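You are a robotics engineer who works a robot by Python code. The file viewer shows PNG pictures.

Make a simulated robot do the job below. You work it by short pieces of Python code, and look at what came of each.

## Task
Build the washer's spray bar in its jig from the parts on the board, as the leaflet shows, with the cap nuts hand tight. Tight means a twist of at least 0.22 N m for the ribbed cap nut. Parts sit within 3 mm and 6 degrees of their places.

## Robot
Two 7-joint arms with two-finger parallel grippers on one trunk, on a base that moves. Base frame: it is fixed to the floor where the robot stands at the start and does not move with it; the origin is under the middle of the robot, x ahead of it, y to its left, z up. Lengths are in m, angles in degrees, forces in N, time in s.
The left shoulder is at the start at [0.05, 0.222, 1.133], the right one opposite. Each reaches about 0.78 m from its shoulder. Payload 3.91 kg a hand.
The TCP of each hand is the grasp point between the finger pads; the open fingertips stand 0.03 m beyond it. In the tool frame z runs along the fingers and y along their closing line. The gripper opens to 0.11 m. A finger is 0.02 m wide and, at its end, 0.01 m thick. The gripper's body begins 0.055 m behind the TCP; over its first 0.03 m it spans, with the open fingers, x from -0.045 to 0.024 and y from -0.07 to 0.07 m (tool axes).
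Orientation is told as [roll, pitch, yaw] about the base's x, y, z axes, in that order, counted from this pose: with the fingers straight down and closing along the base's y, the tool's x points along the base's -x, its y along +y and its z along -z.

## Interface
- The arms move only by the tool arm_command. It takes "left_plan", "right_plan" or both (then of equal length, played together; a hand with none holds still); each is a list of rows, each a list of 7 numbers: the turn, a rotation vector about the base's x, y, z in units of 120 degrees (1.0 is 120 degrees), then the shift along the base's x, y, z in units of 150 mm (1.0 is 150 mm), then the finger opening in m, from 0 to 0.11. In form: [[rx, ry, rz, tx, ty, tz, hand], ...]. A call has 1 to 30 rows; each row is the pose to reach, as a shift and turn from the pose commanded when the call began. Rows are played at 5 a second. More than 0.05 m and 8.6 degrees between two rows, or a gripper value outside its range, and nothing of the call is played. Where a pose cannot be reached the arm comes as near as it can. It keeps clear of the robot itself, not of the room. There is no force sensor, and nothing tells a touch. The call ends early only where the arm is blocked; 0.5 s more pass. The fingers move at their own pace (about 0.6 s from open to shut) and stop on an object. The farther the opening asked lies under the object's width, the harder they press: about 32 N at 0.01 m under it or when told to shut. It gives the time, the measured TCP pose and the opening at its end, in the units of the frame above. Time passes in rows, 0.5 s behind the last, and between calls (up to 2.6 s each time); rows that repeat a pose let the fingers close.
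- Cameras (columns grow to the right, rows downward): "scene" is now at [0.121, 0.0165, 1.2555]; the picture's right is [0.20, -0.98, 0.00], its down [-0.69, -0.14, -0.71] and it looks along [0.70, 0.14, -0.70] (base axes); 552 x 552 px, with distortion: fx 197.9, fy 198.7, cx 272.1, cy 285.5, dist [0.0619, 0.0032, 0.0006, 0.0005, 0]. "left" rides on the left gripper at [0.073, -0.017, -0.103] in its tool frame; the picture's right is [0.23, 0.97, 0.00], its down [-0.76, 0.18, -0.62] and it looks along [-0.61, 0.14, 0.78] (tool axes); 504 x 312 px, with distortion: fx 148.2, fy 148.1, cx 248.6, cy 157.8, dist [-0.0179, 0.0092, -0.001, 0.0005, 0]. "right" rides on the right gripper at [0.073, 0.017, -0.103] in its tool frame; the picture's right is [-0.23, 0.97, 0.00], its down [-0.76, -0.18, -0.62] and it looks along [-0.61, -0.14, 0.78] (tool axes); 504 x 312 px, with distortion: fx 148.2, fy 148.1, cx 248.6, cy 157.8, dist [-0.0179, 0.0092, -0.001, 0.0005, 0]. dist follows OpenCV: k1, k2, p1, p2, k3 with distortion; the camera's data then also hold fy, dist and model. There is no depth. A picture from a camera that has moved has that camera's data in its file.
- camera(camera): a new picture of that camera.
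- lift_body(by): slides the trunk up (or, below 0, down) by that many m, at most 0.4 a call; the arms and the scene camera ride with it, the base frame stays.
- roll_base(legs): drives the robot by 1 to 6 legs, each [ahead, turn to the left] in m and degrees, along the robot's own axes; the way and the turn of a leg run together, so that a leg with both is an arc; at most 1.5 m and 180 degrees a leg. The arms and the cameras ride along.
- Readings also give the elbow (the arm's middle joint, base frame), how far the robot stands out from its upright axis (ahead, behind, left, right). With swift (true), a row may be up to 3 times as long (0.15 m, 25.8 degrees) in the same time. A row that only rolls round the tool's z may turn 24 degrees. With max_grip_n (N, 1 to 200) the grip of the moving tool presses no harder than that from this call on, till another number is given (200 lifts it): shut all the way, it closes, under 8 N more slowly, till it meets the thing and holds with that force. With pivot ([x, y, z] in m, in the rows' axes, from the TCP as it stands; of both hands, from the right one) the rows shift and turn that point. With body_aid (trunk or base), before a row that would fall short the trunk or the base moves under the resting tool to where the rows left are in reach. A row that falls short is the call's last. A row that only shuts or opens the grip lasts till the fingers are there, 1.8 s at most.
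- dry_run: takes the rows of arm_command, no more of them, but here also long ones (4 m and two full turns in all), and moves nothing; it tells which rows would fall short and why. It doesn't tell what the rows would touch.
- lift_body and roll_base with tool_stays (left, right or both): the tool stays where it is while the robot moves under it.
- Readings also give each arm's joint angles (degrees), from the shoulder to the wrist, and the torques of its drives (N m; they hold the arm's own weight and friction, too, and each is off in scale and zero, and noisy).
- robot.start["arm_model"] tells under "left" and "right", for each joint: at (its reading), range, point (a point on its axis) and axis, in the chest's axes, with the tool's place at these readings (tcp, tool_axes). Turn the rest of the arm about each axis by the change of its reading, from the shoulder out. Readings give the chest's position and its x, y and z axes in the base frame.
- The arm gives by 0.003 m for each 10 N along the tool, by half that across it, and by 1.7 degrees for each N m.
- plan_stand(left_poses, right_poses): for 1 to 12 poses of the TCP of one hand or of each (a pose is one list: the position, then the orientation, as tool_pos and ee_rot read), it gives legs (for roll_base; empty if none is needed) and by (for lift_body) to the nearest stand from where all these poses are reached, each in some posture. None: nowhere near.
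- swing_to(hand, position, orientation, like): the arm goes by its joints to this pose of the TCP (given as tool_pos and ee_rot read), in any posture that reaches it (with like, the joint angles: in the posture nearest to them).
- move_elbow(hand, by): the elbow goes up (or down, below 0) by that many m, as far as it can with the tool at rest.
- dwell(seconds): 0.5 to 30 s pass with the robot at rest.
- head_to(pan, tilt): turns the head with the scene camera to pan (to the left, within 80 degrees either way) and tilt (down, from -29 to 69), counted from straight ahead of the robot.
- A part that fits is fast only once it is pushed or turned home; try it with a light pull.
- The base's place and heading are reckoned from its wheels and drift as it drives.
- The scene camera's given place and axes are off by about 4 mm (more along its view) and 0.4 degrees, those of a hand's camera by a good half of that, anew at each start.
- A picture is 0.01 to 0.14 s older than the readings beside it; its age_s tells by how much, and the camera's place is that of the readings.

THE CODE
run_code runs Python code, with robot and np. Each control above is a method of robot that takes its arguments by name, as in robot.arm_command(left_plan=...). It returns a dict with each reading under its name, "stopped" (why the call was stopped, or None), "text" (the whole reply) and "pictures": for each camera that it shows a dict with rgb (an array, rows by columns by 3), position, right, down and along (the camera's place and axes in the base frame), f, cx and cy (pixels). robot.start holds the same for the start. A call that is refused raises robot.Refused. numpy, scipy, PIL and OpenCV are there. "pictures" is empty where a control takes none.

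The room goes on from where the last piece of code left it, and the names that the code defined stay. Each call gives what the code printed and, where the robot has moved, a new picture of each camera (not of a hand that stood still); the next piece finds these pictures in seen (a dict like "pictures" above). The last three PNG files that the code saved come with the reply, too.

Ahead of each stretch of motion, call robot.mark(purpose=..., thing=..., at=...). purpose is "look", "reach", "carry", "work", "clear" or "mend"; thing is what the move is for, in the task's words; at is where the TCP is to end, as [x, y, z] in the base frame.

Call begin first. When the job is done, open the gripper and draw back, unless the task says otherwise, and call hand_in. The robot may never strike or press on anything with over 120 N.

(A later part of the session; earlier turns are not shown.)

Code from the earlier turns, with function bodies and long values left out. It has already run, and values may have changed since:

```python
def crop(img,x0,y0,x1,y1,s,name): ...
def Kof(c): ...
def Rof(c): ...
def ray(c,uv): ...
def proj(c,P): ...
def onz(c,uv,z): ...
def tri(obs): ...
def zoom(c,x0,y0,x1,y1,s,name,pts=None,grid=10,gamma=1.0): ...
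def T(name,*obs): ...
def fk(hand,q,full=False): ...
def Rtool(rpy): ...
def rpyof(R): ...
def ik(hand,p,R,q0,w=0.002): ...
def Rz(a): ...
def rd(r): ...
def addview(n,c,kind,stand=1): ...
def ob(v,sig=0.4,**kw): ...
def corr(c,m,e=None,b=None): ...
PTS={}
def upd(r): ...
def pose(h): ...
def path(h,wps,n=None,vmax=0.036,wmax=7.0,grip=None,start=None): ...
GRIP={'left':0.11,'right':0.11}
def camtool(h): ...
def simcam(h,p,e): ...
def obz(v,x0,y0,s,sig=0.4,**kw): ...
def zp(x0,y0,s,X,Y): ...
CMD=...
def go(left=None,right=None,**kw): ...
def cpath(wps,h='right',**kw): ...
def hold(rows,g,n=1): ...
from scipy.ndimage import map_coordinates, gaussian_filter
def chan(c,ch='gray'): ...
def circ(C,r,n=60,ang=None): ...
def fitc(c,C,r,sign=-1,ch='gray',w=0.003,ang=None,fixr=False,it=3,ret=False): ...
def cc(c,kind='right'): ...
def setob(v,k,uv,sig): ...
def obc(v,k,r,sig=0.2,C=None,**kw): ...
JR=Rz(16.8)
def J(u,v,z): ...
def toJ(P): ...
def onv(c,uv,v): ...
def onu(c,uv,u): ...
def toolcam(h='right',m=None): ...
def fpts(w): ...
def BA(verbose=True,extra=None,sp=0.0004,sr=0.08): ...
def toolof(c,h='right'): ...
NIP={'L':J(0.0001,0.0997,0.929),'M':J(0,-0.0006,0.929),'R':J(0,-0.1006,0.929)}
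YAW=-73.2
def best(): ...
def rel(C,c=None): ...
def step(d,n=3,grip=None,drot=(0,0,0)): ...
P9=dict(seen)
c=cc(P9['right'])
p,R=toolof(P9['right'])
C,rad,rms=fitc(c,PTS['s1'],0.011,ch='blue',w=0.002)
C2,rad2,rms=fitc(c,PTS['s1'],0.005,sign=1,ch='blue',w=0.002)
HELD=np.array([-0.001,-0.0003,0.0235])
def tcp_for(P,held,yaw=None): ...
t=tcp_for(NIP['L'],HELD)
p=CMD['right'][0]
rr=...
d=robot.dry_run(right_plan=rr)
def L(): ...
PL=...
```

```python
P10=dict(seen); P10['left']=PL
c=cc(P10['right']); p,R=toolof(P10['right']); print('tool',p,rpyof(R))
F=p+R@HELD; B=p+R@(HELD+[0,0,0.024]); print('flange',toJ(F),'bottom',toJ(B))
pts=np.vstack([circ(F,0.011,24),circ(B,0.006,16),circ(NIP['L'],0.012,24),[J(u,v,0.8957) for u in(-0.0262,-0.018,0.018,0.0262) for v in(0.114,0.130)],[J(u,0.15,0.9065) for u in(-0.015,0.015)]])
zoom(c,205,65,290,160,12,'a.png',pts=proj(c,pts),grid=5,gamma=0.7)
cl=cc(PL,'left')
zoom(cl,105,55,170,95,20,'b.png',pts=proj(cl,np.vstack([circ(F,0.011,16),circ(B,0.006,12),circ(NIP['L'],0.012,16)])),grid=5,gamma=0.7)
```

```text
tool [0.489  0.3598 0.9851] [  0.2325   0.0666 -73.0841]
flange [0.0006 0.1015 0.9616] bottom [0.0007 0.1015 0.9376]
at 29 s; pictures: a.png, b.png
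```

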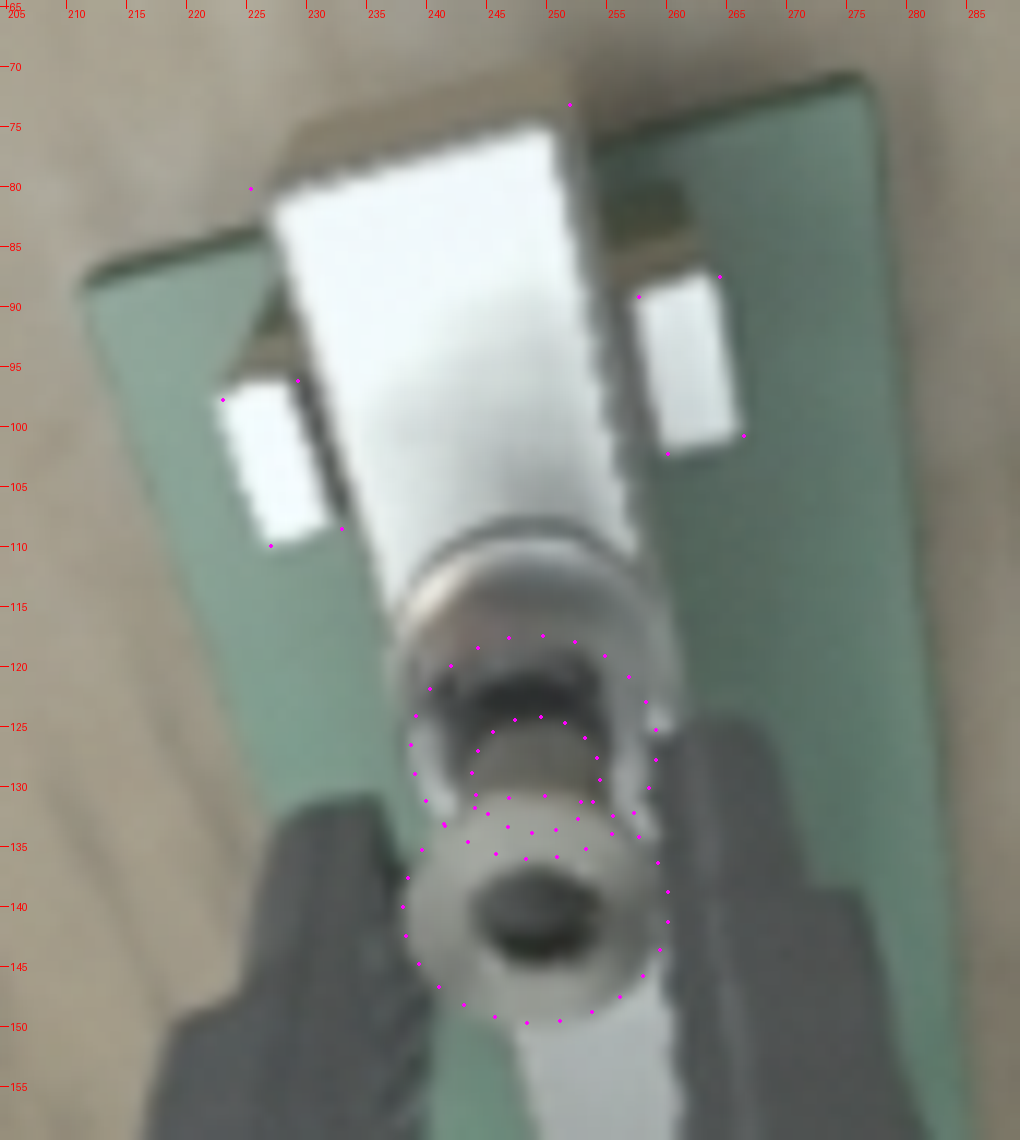

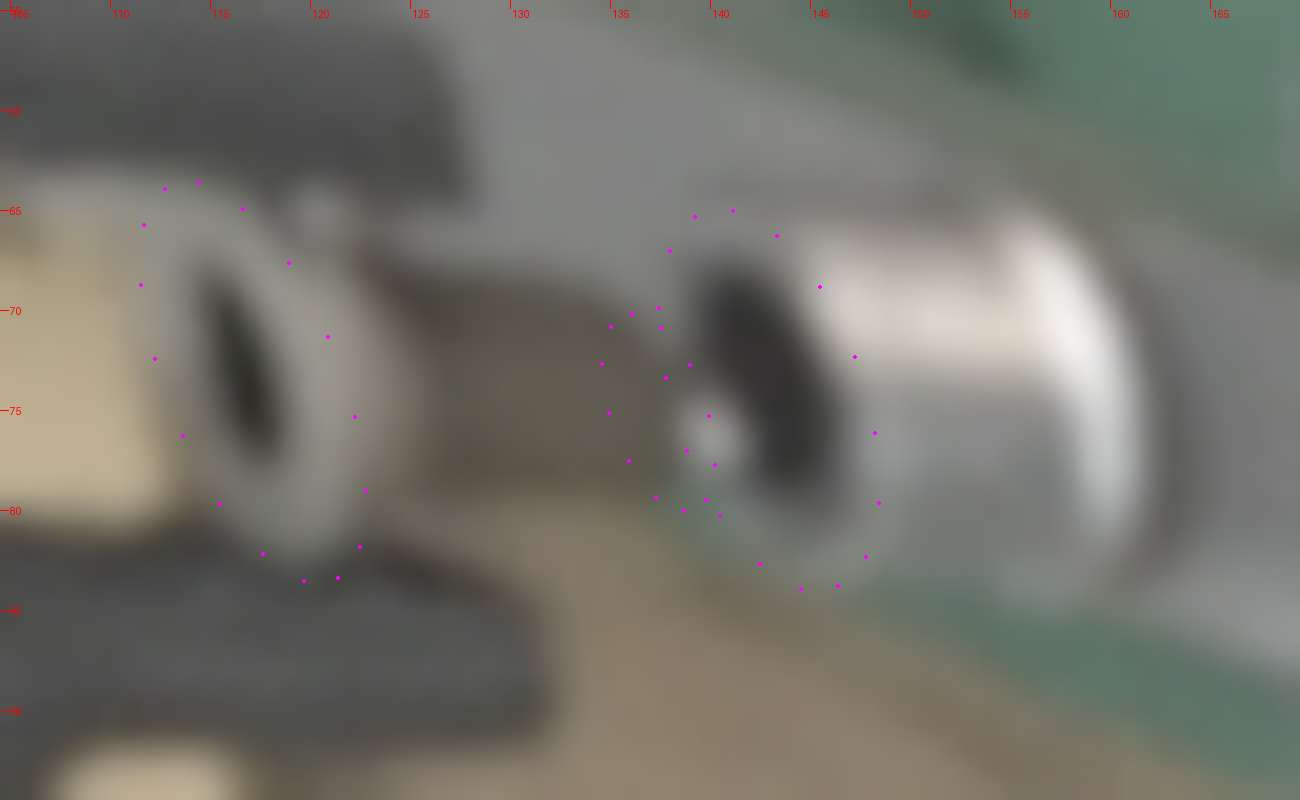

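```python
def dJ(u,v,z): return JR@np.array([u,v,z])
p=CMD['right'][0]
rr=cpath([(p+dJ(-0.0006,-0.0015,-0.005),[0,0,YAW]),(p+dJ(-0.0006,-0.0015,-0.0247),[0,0,YAW])],n=6)
r=go(right=rr); PL=L(); zoom(PL,105,50,180,100,16,'a.png',gamma=0.7,grid=5); zoom(robot.camera(camera='right')['pictures']['right'],205,85,290,170,12,'b.png',gamma=0.7,grid=5)
```

```text
t 30.5 stopped None R [0.4884, 0.3561, 0.9635] [0.3, 0.2, -73.1] 0.0212 q [95.3, -5.4, -93.0, 65.3, -84.0, 88.7, -10.5] tau [8.79, 1.35, 2.55, -0.58, 0.07, -0.16, 0.11]
  cmd [0.489  0.3564 0.9593] [  0.    0.  -73.2] meas-cmd mm [-0.6 -0.3  4.2]
at 31 s; pictures: scene, right, a.png, b.png
```

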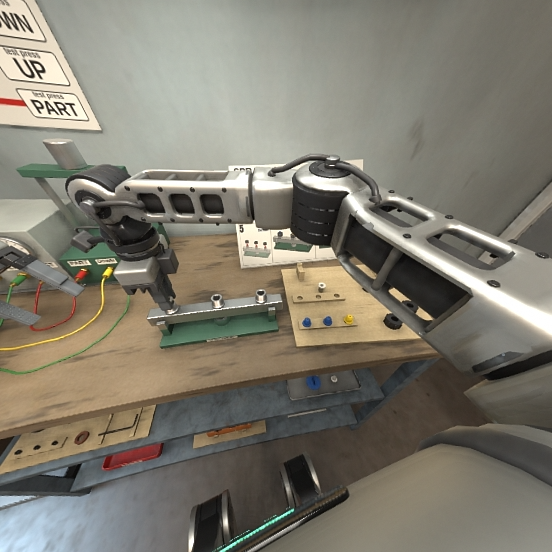

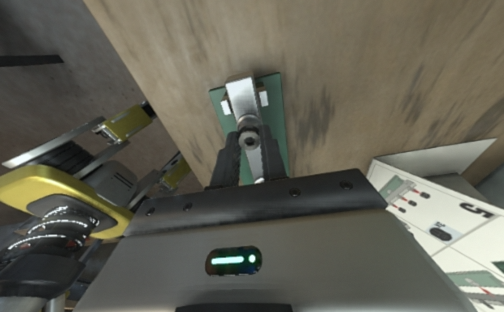

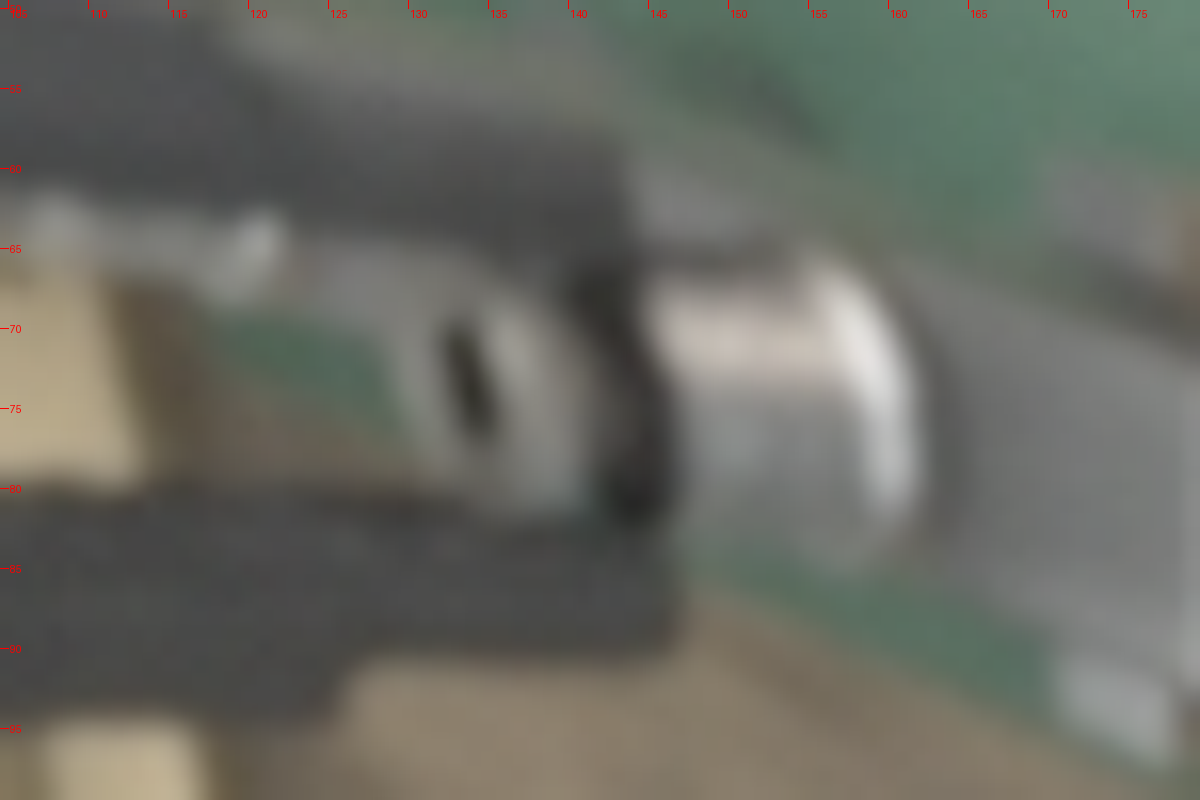

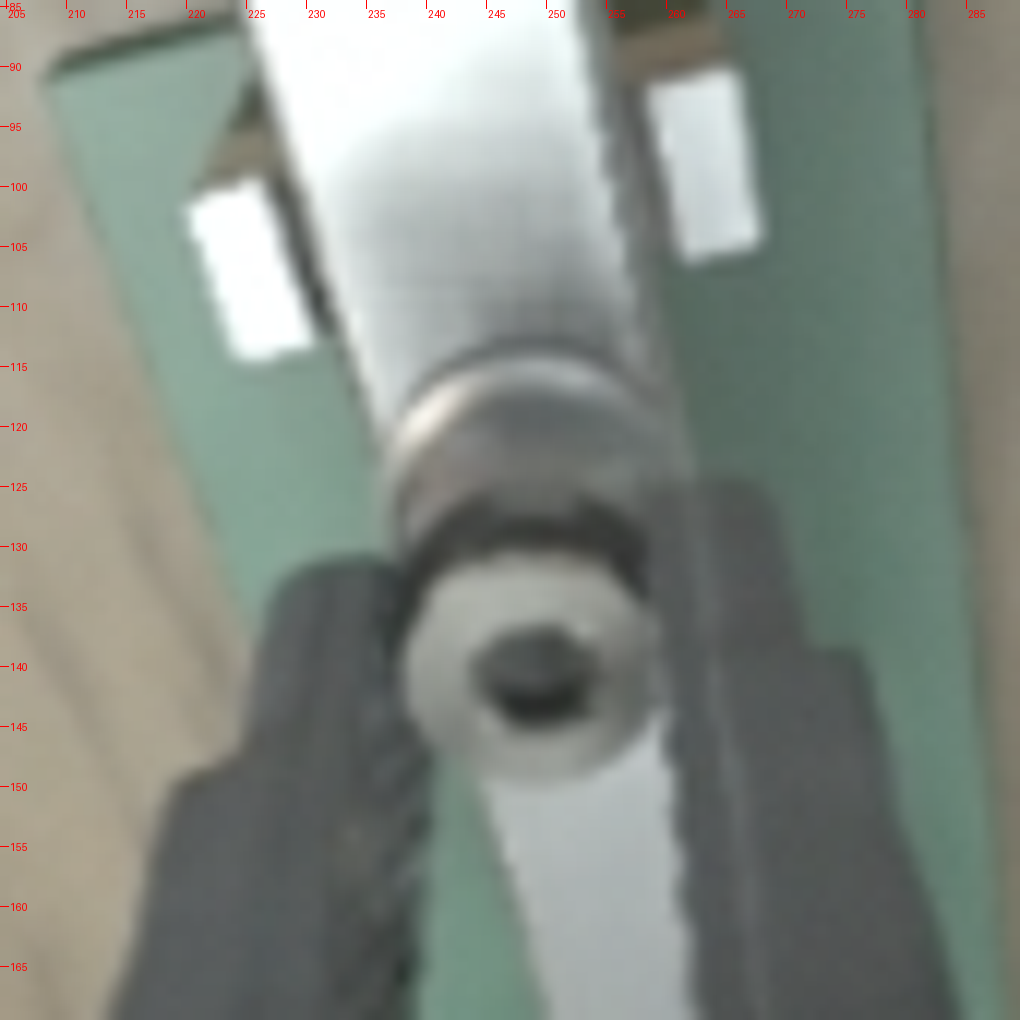

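```python
P11=dict(seen); P11['left']=PL
robot.mark(purpose='clear',thing='strainer',at=[0.489,0.3564,0.985])
GRIP['right']=0.036
rr=[[0,0,0,0,0,0.0035/0.15,0.036],[0,0,0,0,0,0.004/0.15,0.036]]+step([0,0,0.026],n=3)[1:]
r=go(right=rr); PL=L(); zoom(PL,105,50,180,100,16,'a.png',gamma=0.7,grid=5); zoom(robot.camera(camera='right')['pictures']['right'],205,85,290,170,12,'b.png',gamma=0.7,grid=5)
```

```text
t 31.7 stopped None R [0.4903, 0.3563, 0.986] [0.2, 0.0, -73.1] 0.036 q [97.4, -5.6, -91.6, 64.5, -82.5, 91.0, -10.9] tau [13.8, 1.65, 5.12, -0.5, 0.12, 0.04, 0.16]
  cmd [0.489  0.3564 0.9853] [  0.    0.  -73.2] meas-cmd mm [ 1.3 -0.1  0.7]
at 32 s; pictures: scene, right, a.png, b.png
```

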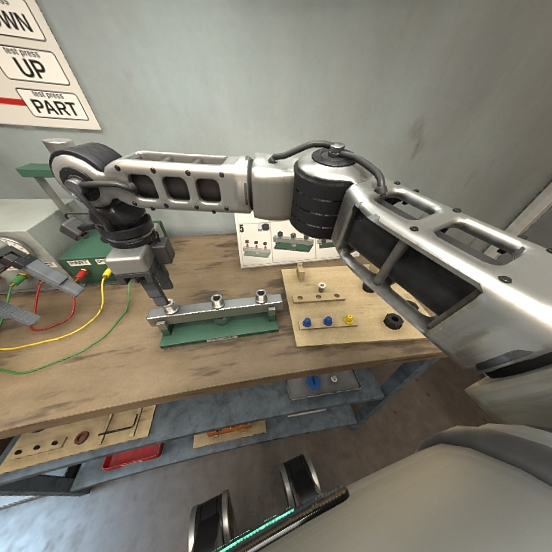

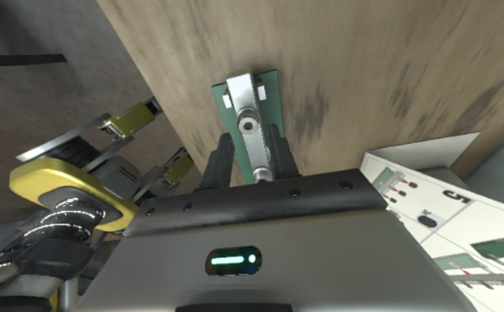

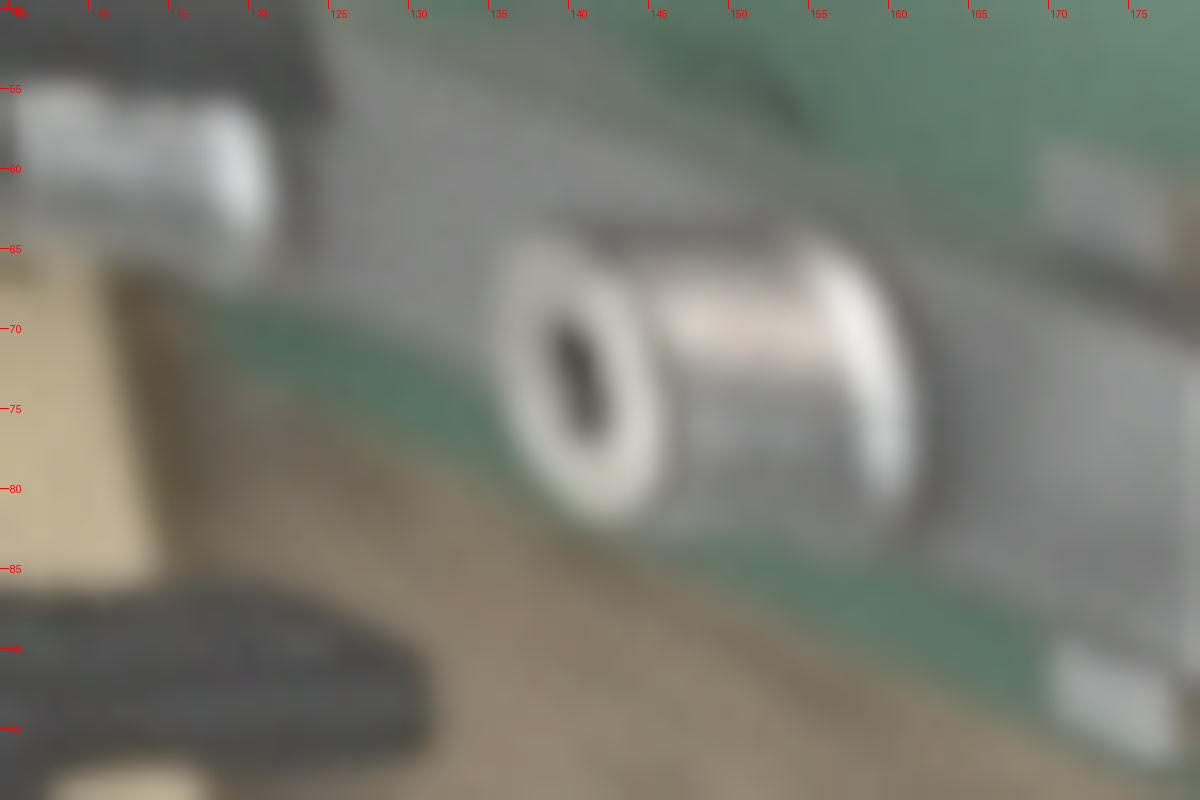

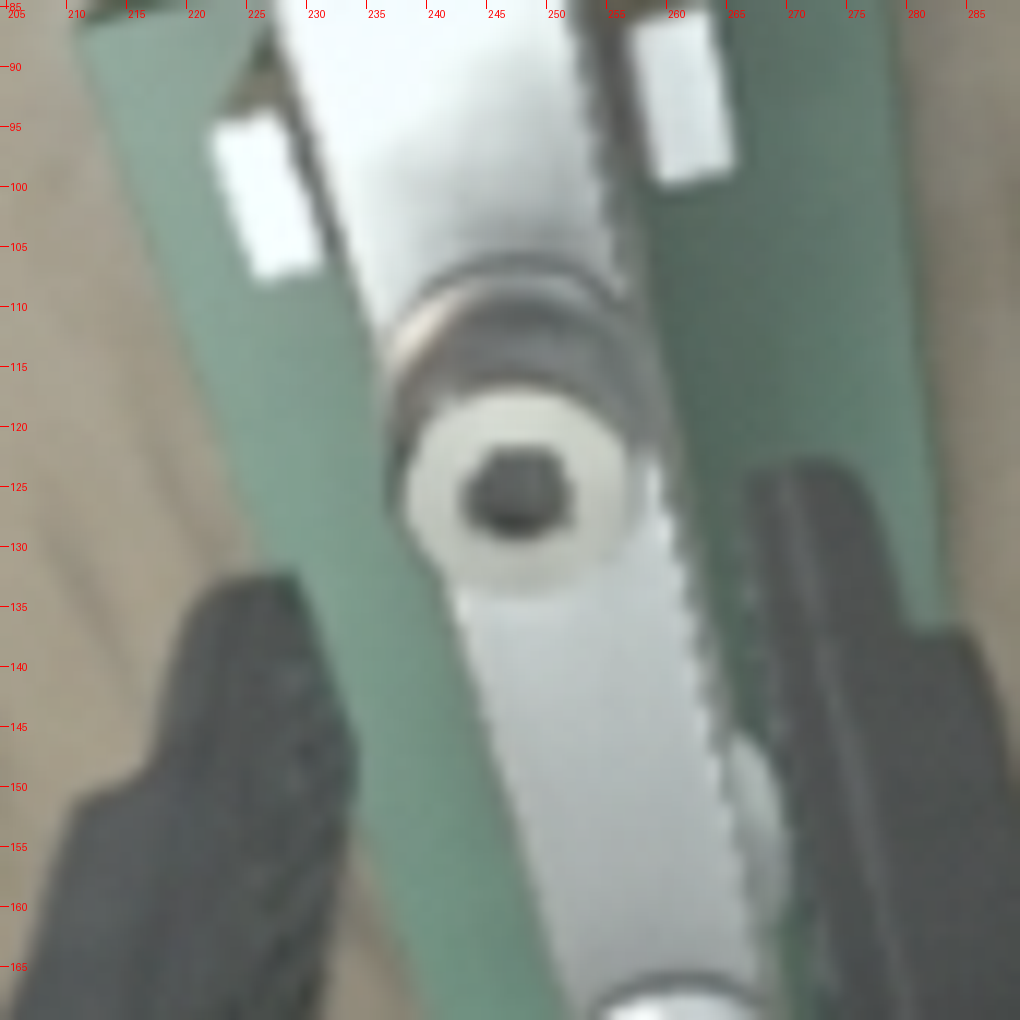

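```python
P12=dict(seen); P12['left']=PL
from scipy.ndimage import label
def blob(c,P,rad=7,thr=None):
    uv=proj(c,P)[0]; g=chan(c); x0,y0=int(uv[0])-rad-3,int(uv[1])-rad-4; a=g[y0:y0+2*rad+9,x0:x0+2*rad+7]
    return a,(x0,y0)
def postfit(c,side):
    """centres of the two bright post tops, by their edges; returns offsets (u,v) to the model"""
    img=chan(c); out=[]
    for su in(-1,1):
        u0,v0=su*0.0221,side*0.1218; e=[]
        for (du,dv,half,oth) in ((1,0,0.004,0.005),(-1,0,0.004,0.005),(0,1,0.008,0.002),(0,-1,0.008,0.002)):
            ts=np.linspace(half-0.003,half+0.003,41); acc=np.zeros(41)
            for o in np.linspace(-oth,oth,7):
                uv=proj(c,[J(u0+du*t+abs(dv)*o,v0+dv*t+abs(du)*o,0.8957) for t in ts]); acc+=map_coordinates(img,[uv[:,1],uv[:,0]],order=3,prefilter=False)
            g=-np.gradient(acc); w=np.maximum(g-0.6*g.max(),0); e.append((w*ts).sum()/w.sum())
        out.append([(e[0]-e[1])/2,(e[2]-e[3])/2,e[0]+e[1],e[2]+e[3]])
    return np.array(out)*1000
def baredges(c,vs,z=0.9065):
    img=chan(c); res=[]
    for v in vs:
        e=[]
        for sg in(-1,1):
            ts=np.linspace(0.009,0.018,61); acc=np.zeros(61)
            for o in np.linspace(-0.004,0.004,9):
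                uv=proj(c,[J(sg*t,v+o,z) for t in ts]); acc+=map_coordinates(img,[uv[:,1],uv[:,0]],order=3,prefilter=False)
            g=-np.gradient(acc); w=np.maximum(g-0.6*g.max(),0); e.append((w*ts).sum()/w.sum())
        res.append([v*1000,(e[1]-e[0])*500,(e[0]+e[1])*1000])
    return np.array(res).round(2)
for nm,PP in (('before',P10),('after',P12)):
    c=cc(PP['right']); print(nm,toolof(PP['right'])[0],postfit(c,1).round(2).tolist(),baredges(c,[0.14,0.125,0.06,0.04]).tolist())
c=cc(P12['right'])
C,rad,rms=fitc(c,NIP['L']+[0,0,0.0025],0.011,ch='blue',w=0.002); print(toJ(C),rad,rms)
C2,rad,rms=fitc(c,NIP['L']+[0,0,0.0025],0.005,sign=1,ch='blue',w=0.002); print(toJ(C2),rad,rms)
cl=cc(PL,'left'); print(toJ(tri([(c,proj(c,C)[0]),(cl,zp(105,50,16,580,383))])[0]))
```

```text
before [0.489  0.3598 0.9851] [[-0.85, 0.7, 7.81, 16.26], [-0.53, 0.5, 8.01, 16.21]] [[140.0, -0.41, 26.42], [125.0, -0.51, 26.54], [60.0, -3.51, 25.25], [40.0, 0.54, 29.01]]
after [0.4894 0.3566 0.9854] [[-1.48, 0.26, 7.77, 16.07], [-1.05, 0.09, 7.98, 15.99]] [[140.0, -1.75, 26.27], [125.0, -1.6, 26.32], [60.0, -1.63, 26.65], [40.0, 1.24, 32.48]]
[-0.0014  0.0997  0.9315] 0.010688726244166087 0.0840924391254088
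[-0.0012  0.0999  0.9315] 0.005069391656804186 0.15824957249789534
[-0.0014  0.0999  0.9319]
at 32 s; pictures: none, as the robot has not moved
```

```python
s=PTS['s2']
robot.mark(purpose='reach',thing='strainer',at=[s[0],s[1],0.892])
rr=cpath([([0.56,0.22,0.99],[0,0,YAW]),([0.645,0.04,0.965],[0,0,YAW]),([s[0],s[1],0.93],[0,0,YAW]),([s[0],s[1],0.907],[0,0,YAW])],grip=0.04,vmax=0.036)
r=go(right=rr)
```

```text
t 35.4 stopped None R [0.6593, 0.0088, 0.9066] [0.1, 0.2, -73.0] 0.0406 q [88.0, 57.3, -95.1, 96.7, -91.9, 83.3, -41.6] tau [11.0, 0.86, 5.86, 0.0, 0.02, -0.07, 0.17]
  cmd [0.6592 0.0112 0.907 ] [  0.    0.  -73.2] meas-cmd mm [ 0.1 -2.4 -0.4]
at 35 s; pictures: scene, right
```

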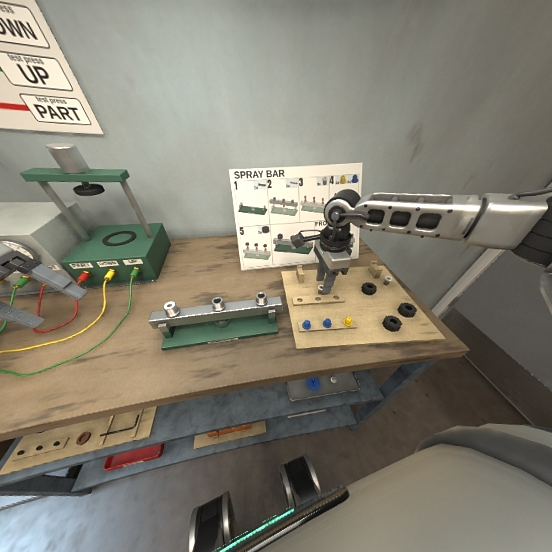

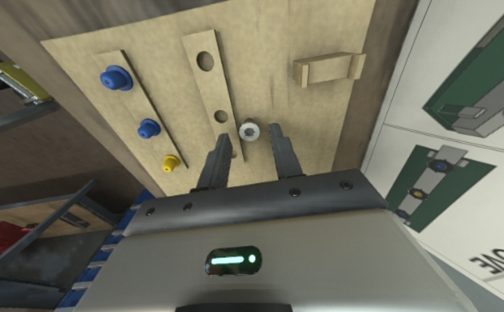

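```python
def meas_str(P,save='a.png'):
    c=cc(seen['right']); p,R=toolof(seen['right']); print('tool',p,rpyof(R))
    C,rad,rms=fitc(c,P,0.011,ch='blue',w=0.003); print(C,round(rad,4),round(rms,2),'rel',rel(C))
    C2,rad2,rms=fitc(c,C,0.005,sign=1,ch='blue',w=0.002); print(C2,round(rad2,4),round(rms,2),'rel',rel(C2))
    zoom(c,210,105,290,165,14,save,pts=proj(c,np.vstack([circ(C,rad,24),circ(C-[0,0,0.024],0.0065,16)])),grid=5,gamma=0.7)
    return (C+C2)/2,p,R
C,p,R=meas_str(PTS['s2']); P13=dict(seen)
```

```text
tool [0.6599 0.0101 0.9075] [ -0.0909  -0.0046 -73.0149]
[0.6595 0.0102 0.8682] 0.011 0.07 rel [ 0.0003 -0.0002  0.0393]
[0.6595 0.0104 0.8682] 0.0052 0.11 rel [ 0.0004 -0.0002  0.0393]
at 35 s; pictures: a.png
```

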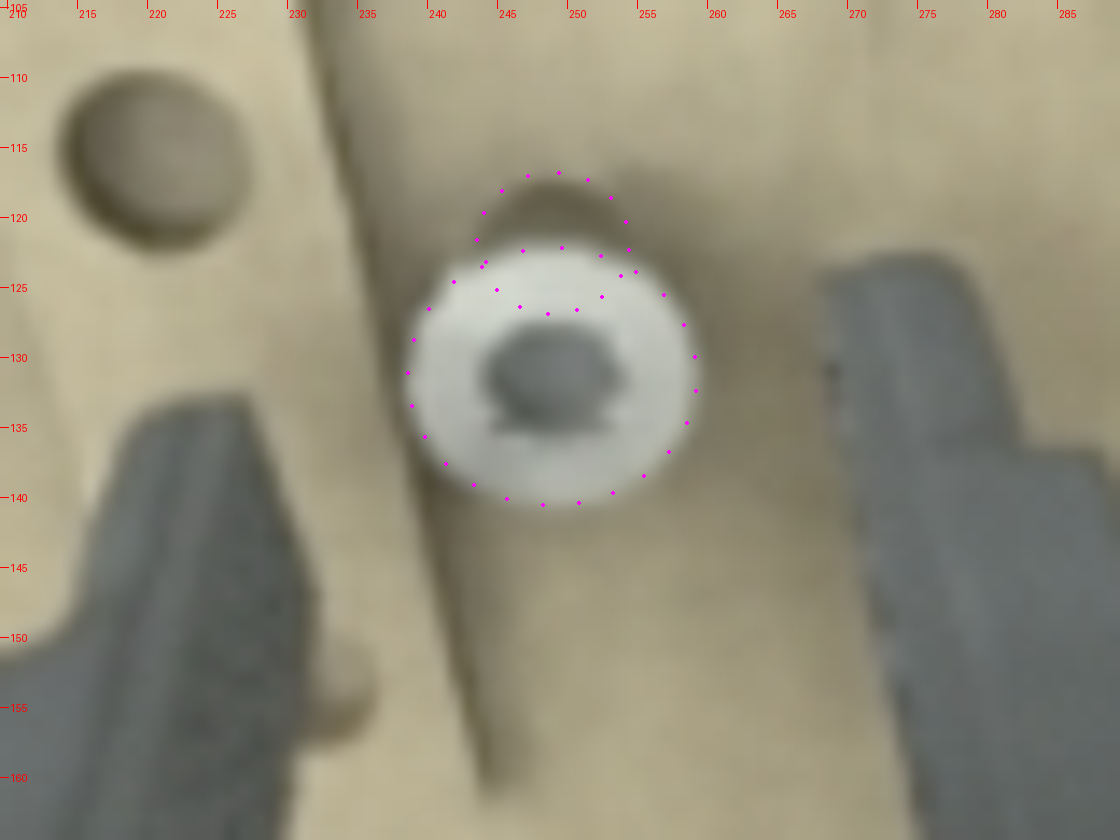

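```python
d=C-p; rr=hold(step([d[0],d[1],-0.0147],n=3,grip=0.034),0.034,1); rr=hold(rr,0.0,1)
r=go(right=rr,max_grip_n=7)
def fresh():
    seen['right']=robot.camera(camera='right')['pictures']['right']; return seen['right']
fresh(); C,p,R=meas_str(PTS['s2']); HELD=rel(C); print(HELD)
```

```text
t 37.7 stopped None R [0.6595, 0.0109, 0.8923] [0.2, 0.2, -73.0] 0.021 q [86.4, 56.9, -95.6, 96.2, -92.9, 81.6, -41.4] tau [11.45, 1.08, 5.72, -0.04, 0.14, 0.03, 0.14]
  cmd [0.6588 0.0114 0.8923] [  0.    0.  -73.2] meas-cmd mm [ 0.7 -0.5  0. ]
tool [0.6594 0.0103 0.8917] [  0.0044   0.1768 -73.0251]
[0.6592 0.0102 0.8682] 0.0107 0.17 rel [-0.0002 -0.0003  0.0235]
[0.6591 0.0102 0.8682] 0.0052 0.15 rel [-0.0001 -0.0003  0.0235]
[-0.0002 -0.0003  0.0235]
at 38 s; pictures: scene, right, a.png
```

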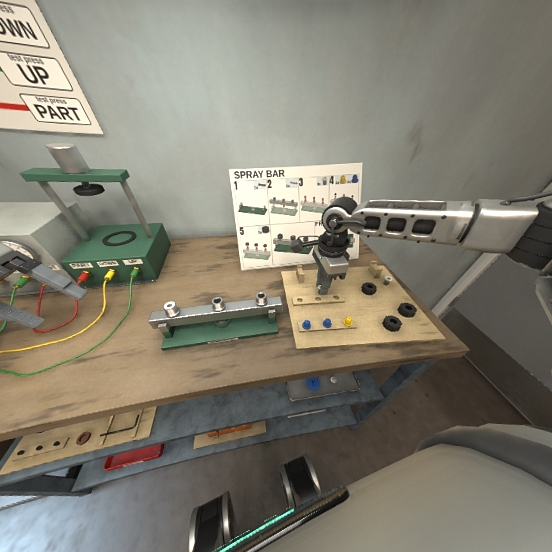

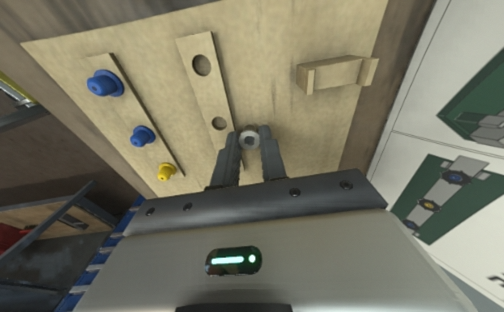

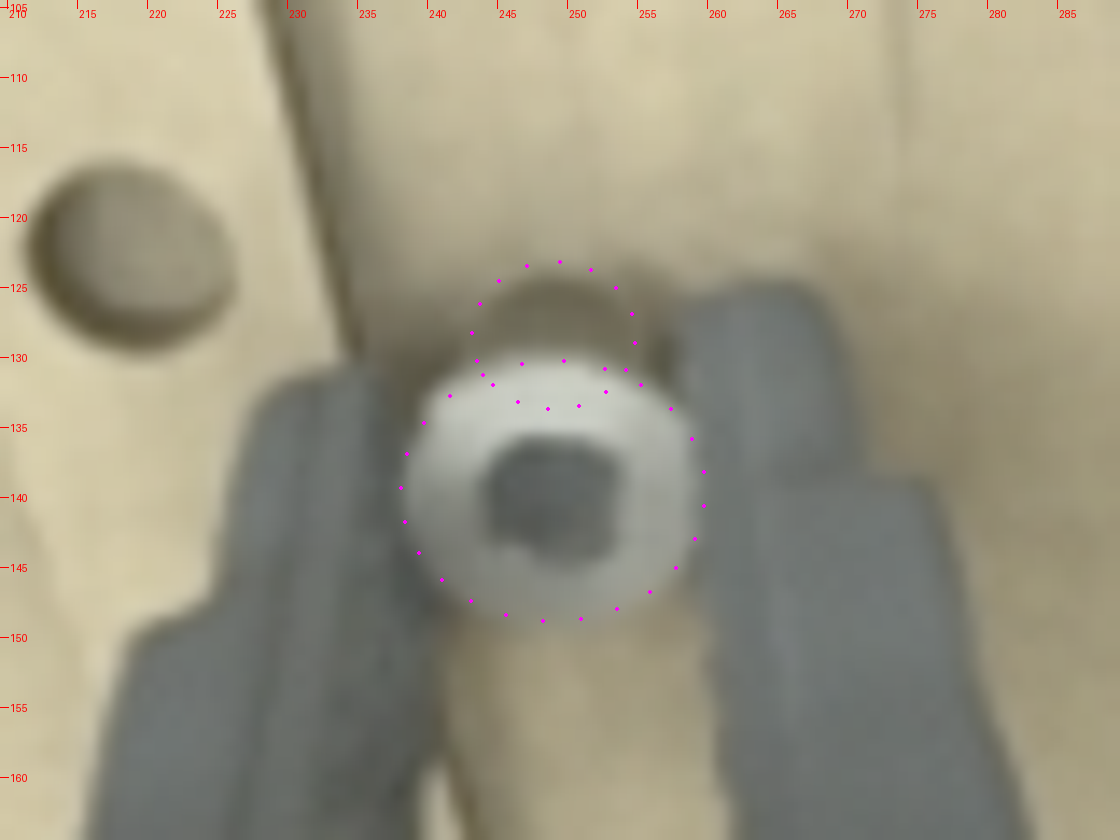

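```python
t=tcp_for(NIP['M']+dJ(-0.0008,0,0),HELD); print(t)
robot.mark(purpose='carry',thing='strainer',at=[t[0],t[1],0.9645])
p=CMD['right'][0]
rr=cpath([(p+[0,0,0.035],[0,0,YAW]),([0.615,0.09,1.0],[0,0,YAW]),([t[0]+0.012,t[1]-0.022,1.01],[0,0,YAW]),([t[0],t[1],0.984],[0,0,YAW])],vmax=0.034)
r=go(right=rr); PL=L()
def check_hover(k,held,blen=0.024,brad=0.006,frad=0.011,ztop=0.929):
    c=cc(fresh()); p,R=toolof(seen['right']); print('tool',p,rpyof(R))
    F=p+R@held; B=p+R@(held+[0,0,blen]); N=NIP[k].copy(); N[2]=ztop; print('flange',toJ(F),'bottom',toJ(B),'nip',toJ(N))
    pts=np.vstack([circ(F,frad,24),circ(B,brad,16),circ(N,0.012,24)])
    zoom(c,215,95,285,160,14,'a.png',pts=proj(c,pts),grid=5,gamma=0.7)
    cl=cc(L(),'left'); u=proj(cl,N)[0].astype(int)
    zoom(cl,max(0,u[0]-45),max(0,u[1]-22),u[0]+25,u[1]+20,18,'b.png',pts=proj(cl,np.vstack([circ(F,frad,16),circ(B,brad,12),circ(N,0.012,16)])),grid=5,gamma=0.7)
    return c
c=check_hover('M',HELD); print(baredges(c,[0.07,0.055,0.04,0.03]).tolist())
```

```text
[0.5175 0.2609 0.9525]
t 41.0 stopped None R [0.5162, 0.2617, 0.9841] [0.1, 0.1, -73.0] 0.0209 q [95.1, 14.6, -90.0, 88.2, -85.1, 91.4, -7.5] tau [13.39, 1.14, 5.98, -0.53, -0.03, -0.06, 0.14]
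  cmd [0.5175 0.2609 0.984 ] [  0.    0.  -73.2] meas-cmd mm [-1.3  0.8  0.1]
tool [0.5164 0.2599 0.9838] [  0.0572   0.0191 -72.9997]
flange [-0.0022 -0.0013  0.9603] bottom [-0.0021 -0.0012  0.9363] nip [ 0.     -0.0006  0.929 ]
[[70.0, -2.12, 26.0], [55.0, -2.1, 25.99], [40.0, -2.05, 26.0], [30.0, -2.13, 25.98]]
at 41 s; pictures: scene, right, a.png, b.png
```

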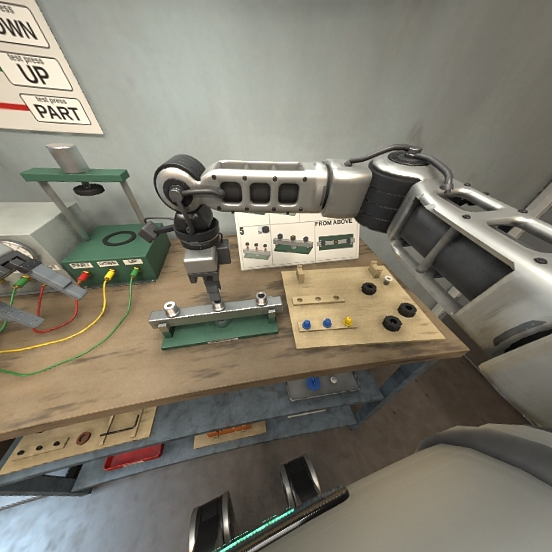

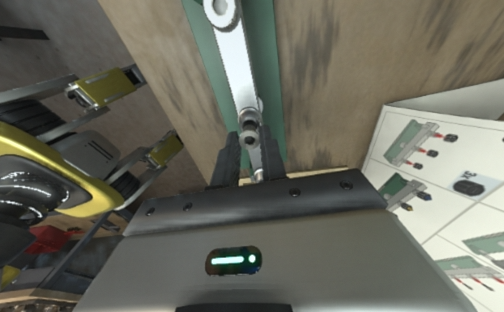

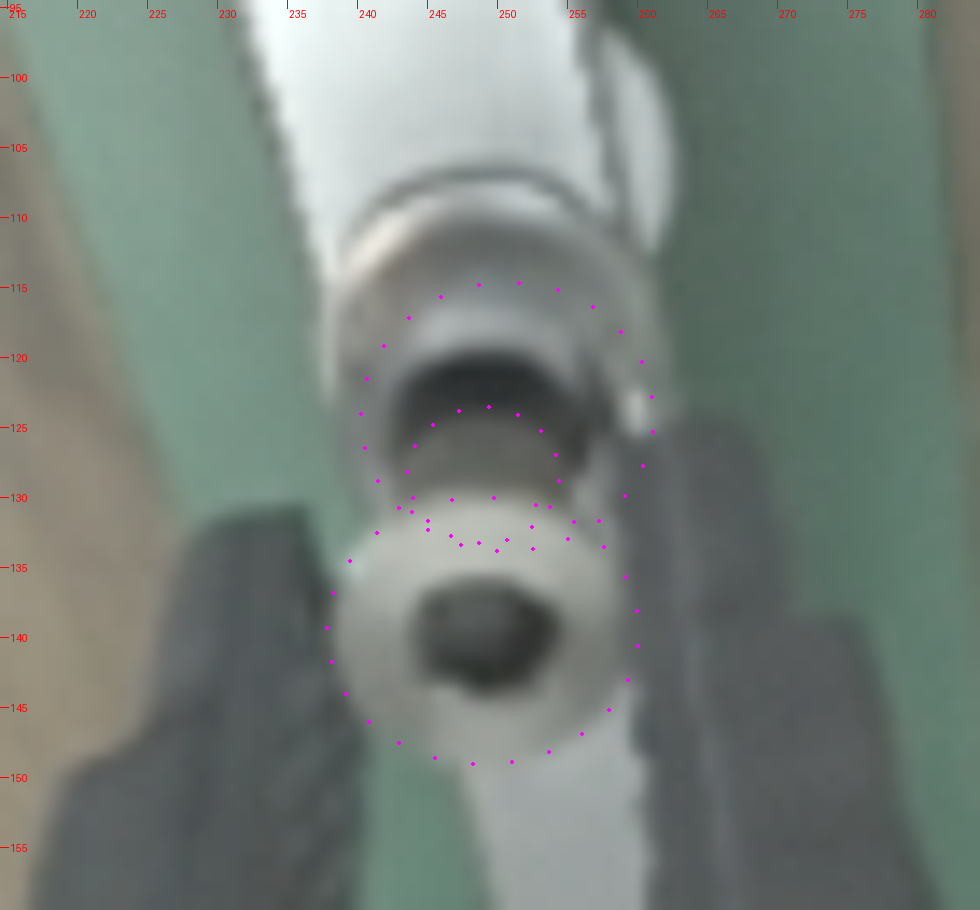

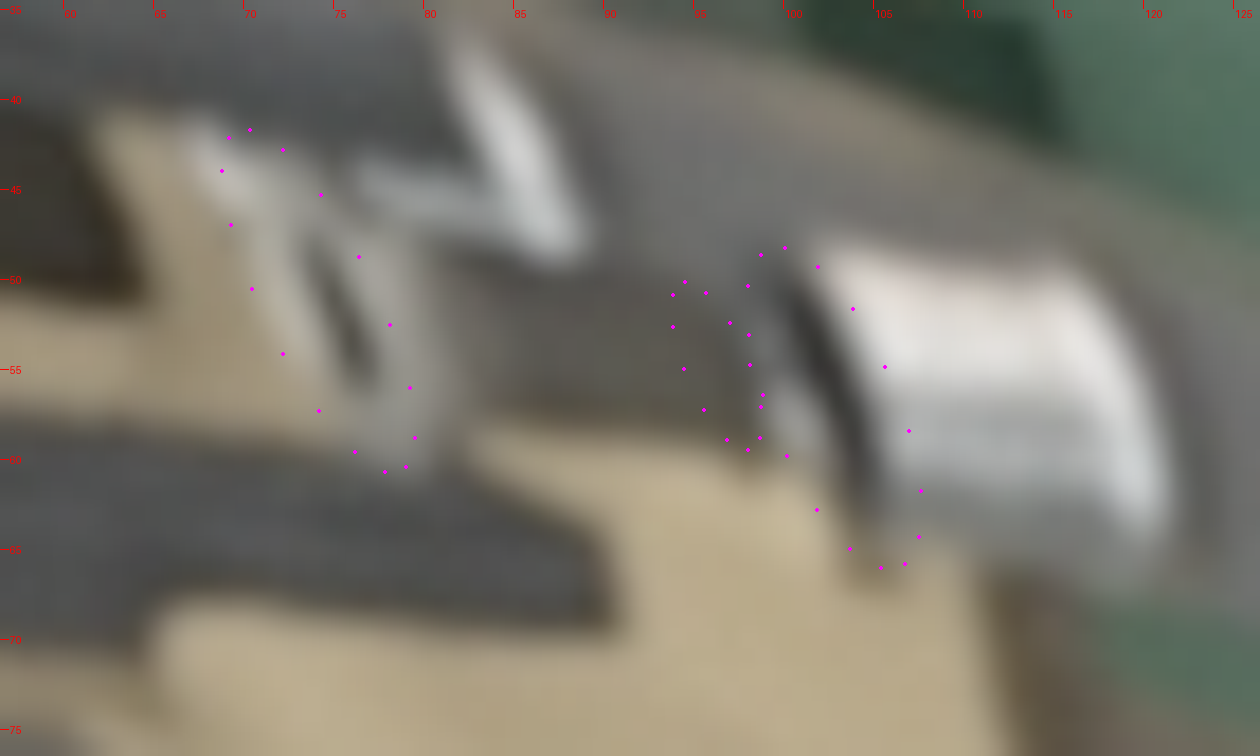

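```python
C,rad,rms=fitc(c,NIP['L']+[0,0,0.003],0.011,ch='gray',w=0.003); print(toJ(C),rad,rms)
C,rad,rms=fitc(c,NIP['L']+[0,0,0.003],0.005,sign=1,ch='gray',w=0.003); print(toJ(C),rad,rms)
C,rad,rms=fitc(c,J(-0.002,-0.0015,0.929),0.008,sign=1,ang=(40,175),fixr=True,w=0.002); print(toJ(C),rad,rms)
zoom(c,195,0,255,45,16,'a.png',grid=5)
```

```text
[-0.002   0.0984  0.932 ] 0.011428207088905507 0.09678144279380747
[-0.0016  0.0991  0.932 ] 0.005552677178914465 0.05483982865280013
[-0.0022 -0.0015  0.929 ] 0.008 0.055402662078666634
at 41 s; pictures: a.png
```

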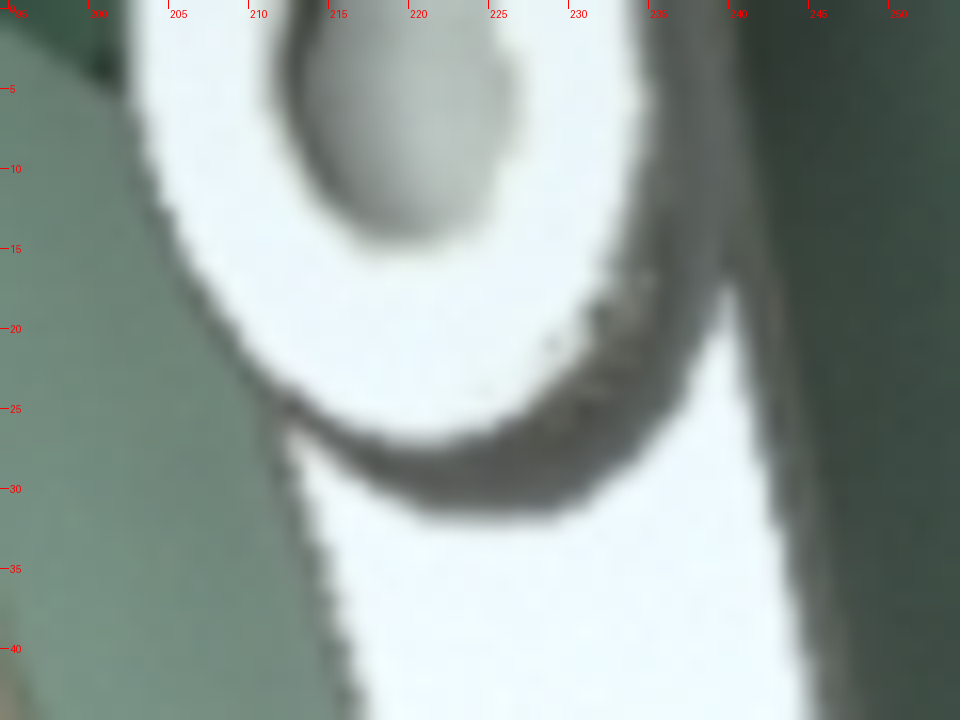

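```python
rr=step(dJ(0,-0.0003,-0.0188),n=5)
r=go(right=rr)
ok=r['stopped'] is None and abs(pose('right')[0][2]-CMD['right'][0][2])<0.0025
PL=L(); zoom(PL,70,30,140,80,16,'a.png',gamma=0.7,grid=5)
if ok:
    p=CMD['right'][0]
    robot.mark(purpose='clear',thing='strainer',at=[p[0],p[1],0.99])
    r=go(right=[[0,0,0,0,0,0,0.036]])
    s=PTS['s3']; Y3=-105
    robot.mark(purpose='reach',thing='strainer',at=[s[0],s[1],0.892])
    rr=cpath([(p+[0,0,0.022],[0,0,YAW]),([0.58,0.13,1.0],[0,0,-80]),([0.71,-0.15,0.975],[0,0,-102]),([s[0],s[1],0.945],[0,0,Y3]),([s[0],s[1],0.921],[0,0,Y3])],grip=0.038,vmax=0.036)
    d=robot.dry_run(right_plan=rr); print(len(rr),d['text'])
    if 'every row' in d['text']: r=go(right=rr); PL=L(); zoom(PL,60,20,220,120,8,'b.png')
```

```text
t 42.3 stopped None R [0.5184, 0.2604, 0.9656] [0.2, 0.2, -73.0] 0.0209 q [93.4, 14.7, -91.2, 88.5, -86.8, 89.7, -7.4] tau [13.17, 1.38, 5.73, -0.45, 0.04, -0.01, 0.11]
  cmd [0.5176 0.2606 0.9652] [  0.    0.  -73.2] meas-cmd mm [ 0.8 -0.2  0.4]
t 42.9 stopped None R [0.5185, 0.2604, 0.9655] [0.2, 0.2, -73.0] 0.0356 q [93.4, 14.7, -91.2, 88.5, -86.8, 89.7, -7.4] tau [13.05, 0.77, 5.85, -0.72, 0.07, 0.02, 0.1]
  cmd [0.5176 0.2606 0.9652] [  0.    0.  -73.2] meas-cmd mm [ 0.9 -0.2  0.3]
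21 every row is in reach
t 47.5 stopped None R [0.7259, -0.1859, 0.9211] [0.2, 0.0, -104.9] 0.0367 q [88.0, 75.2, -93.1, 80.3, -89.8, 84.8, -44.0] tau [8.57, 1.06, 5.38, 0.04, 0.06, -0.05, 0.22]
  cmd [ 0.7243 -0.1855  0.921 ] [   0.    0. -105.] meas-cmd mm [ 1.6 -0.4  0.1]
at 48 s; pictures: scene, right, a.png, b.png
```

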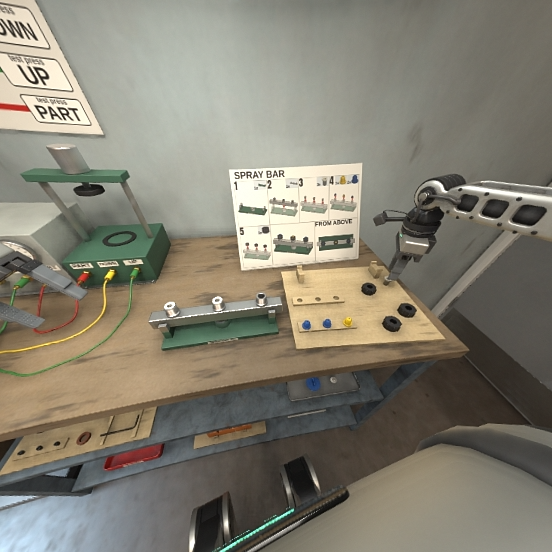

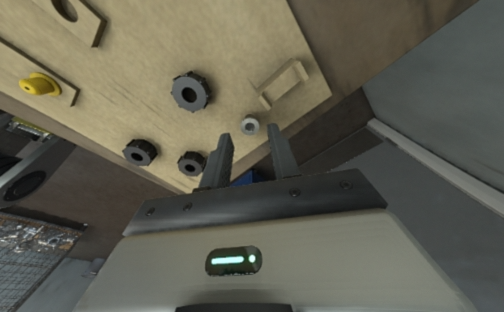

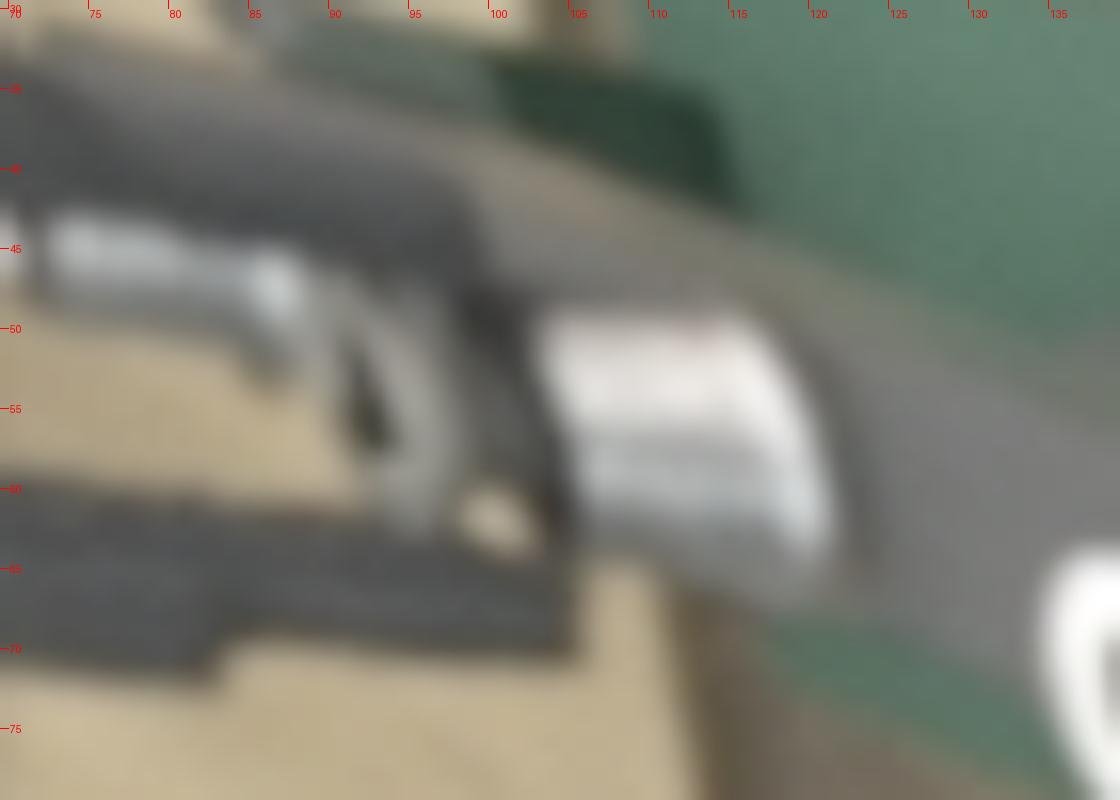

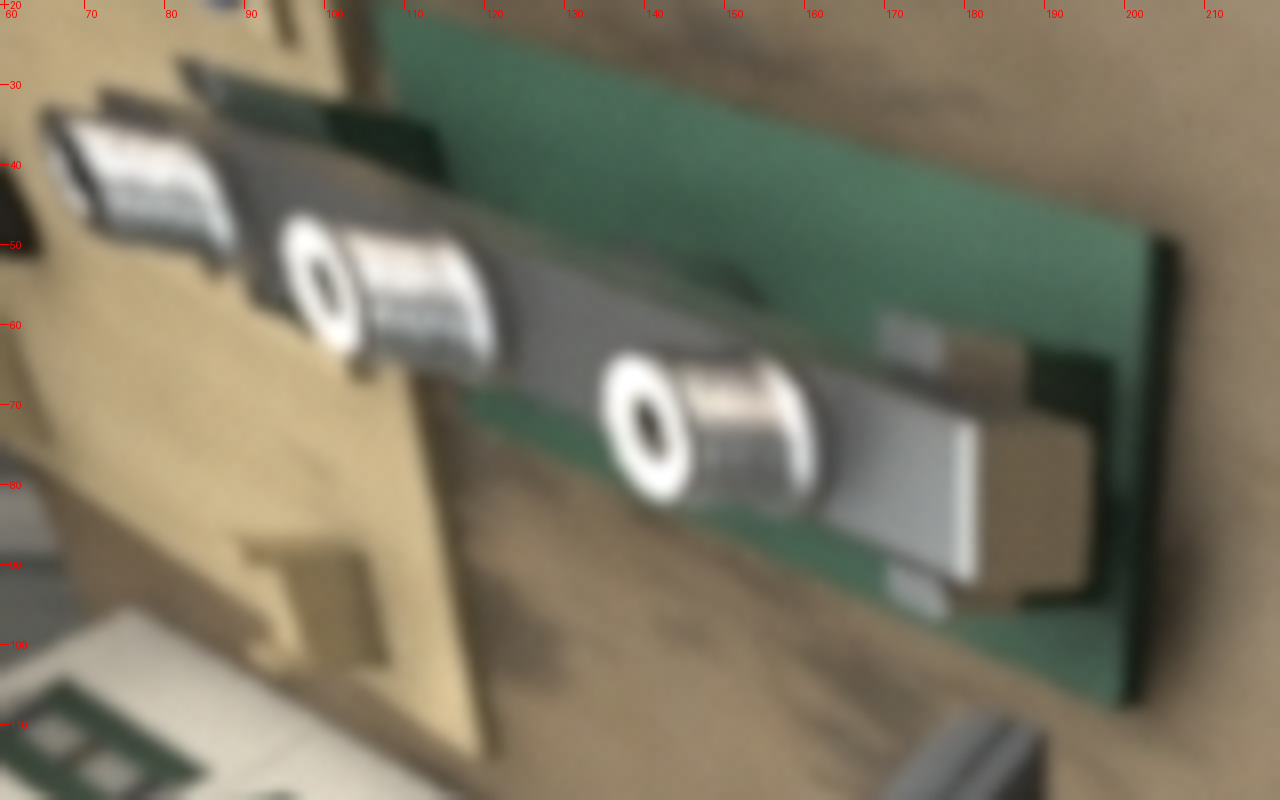

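```python
P14=dict(seen)
C,p,R=meas_str(PTS['s3'])
c=cc(seen['right'])
foot=[[x,sg*y,0] for sg in(-1,1) for x in(-0.01,0.01) for y in(0.0185,0.0305)]
pts=np.vstack([[C+R@np.array(f)+[0,0,z-C[2]] for f in foot] for z in(0.860,0.885)])
zoom(c,160,50,340,150,8,'b.png',pts=proj(c,pts),gamma=0.7)
zoom(c,110,125,230,190,11,'c.png',gamma=0.6)
```

```text
tool [ 0.7238 -0.1867  0.9203] [   0.1553   -0.1684 -104.9777]
[ 0.7244 -0.1869  0.8677] 0.0104 0.14 rel [0.0001 0.0005 0.0526]
[ 0.7239 -0.1872  0.8677] 0.0053 0.14 rel [-0.0003  0.0001  0.0526]
at 48 s; pictures: a.png, b.png, c.png
```

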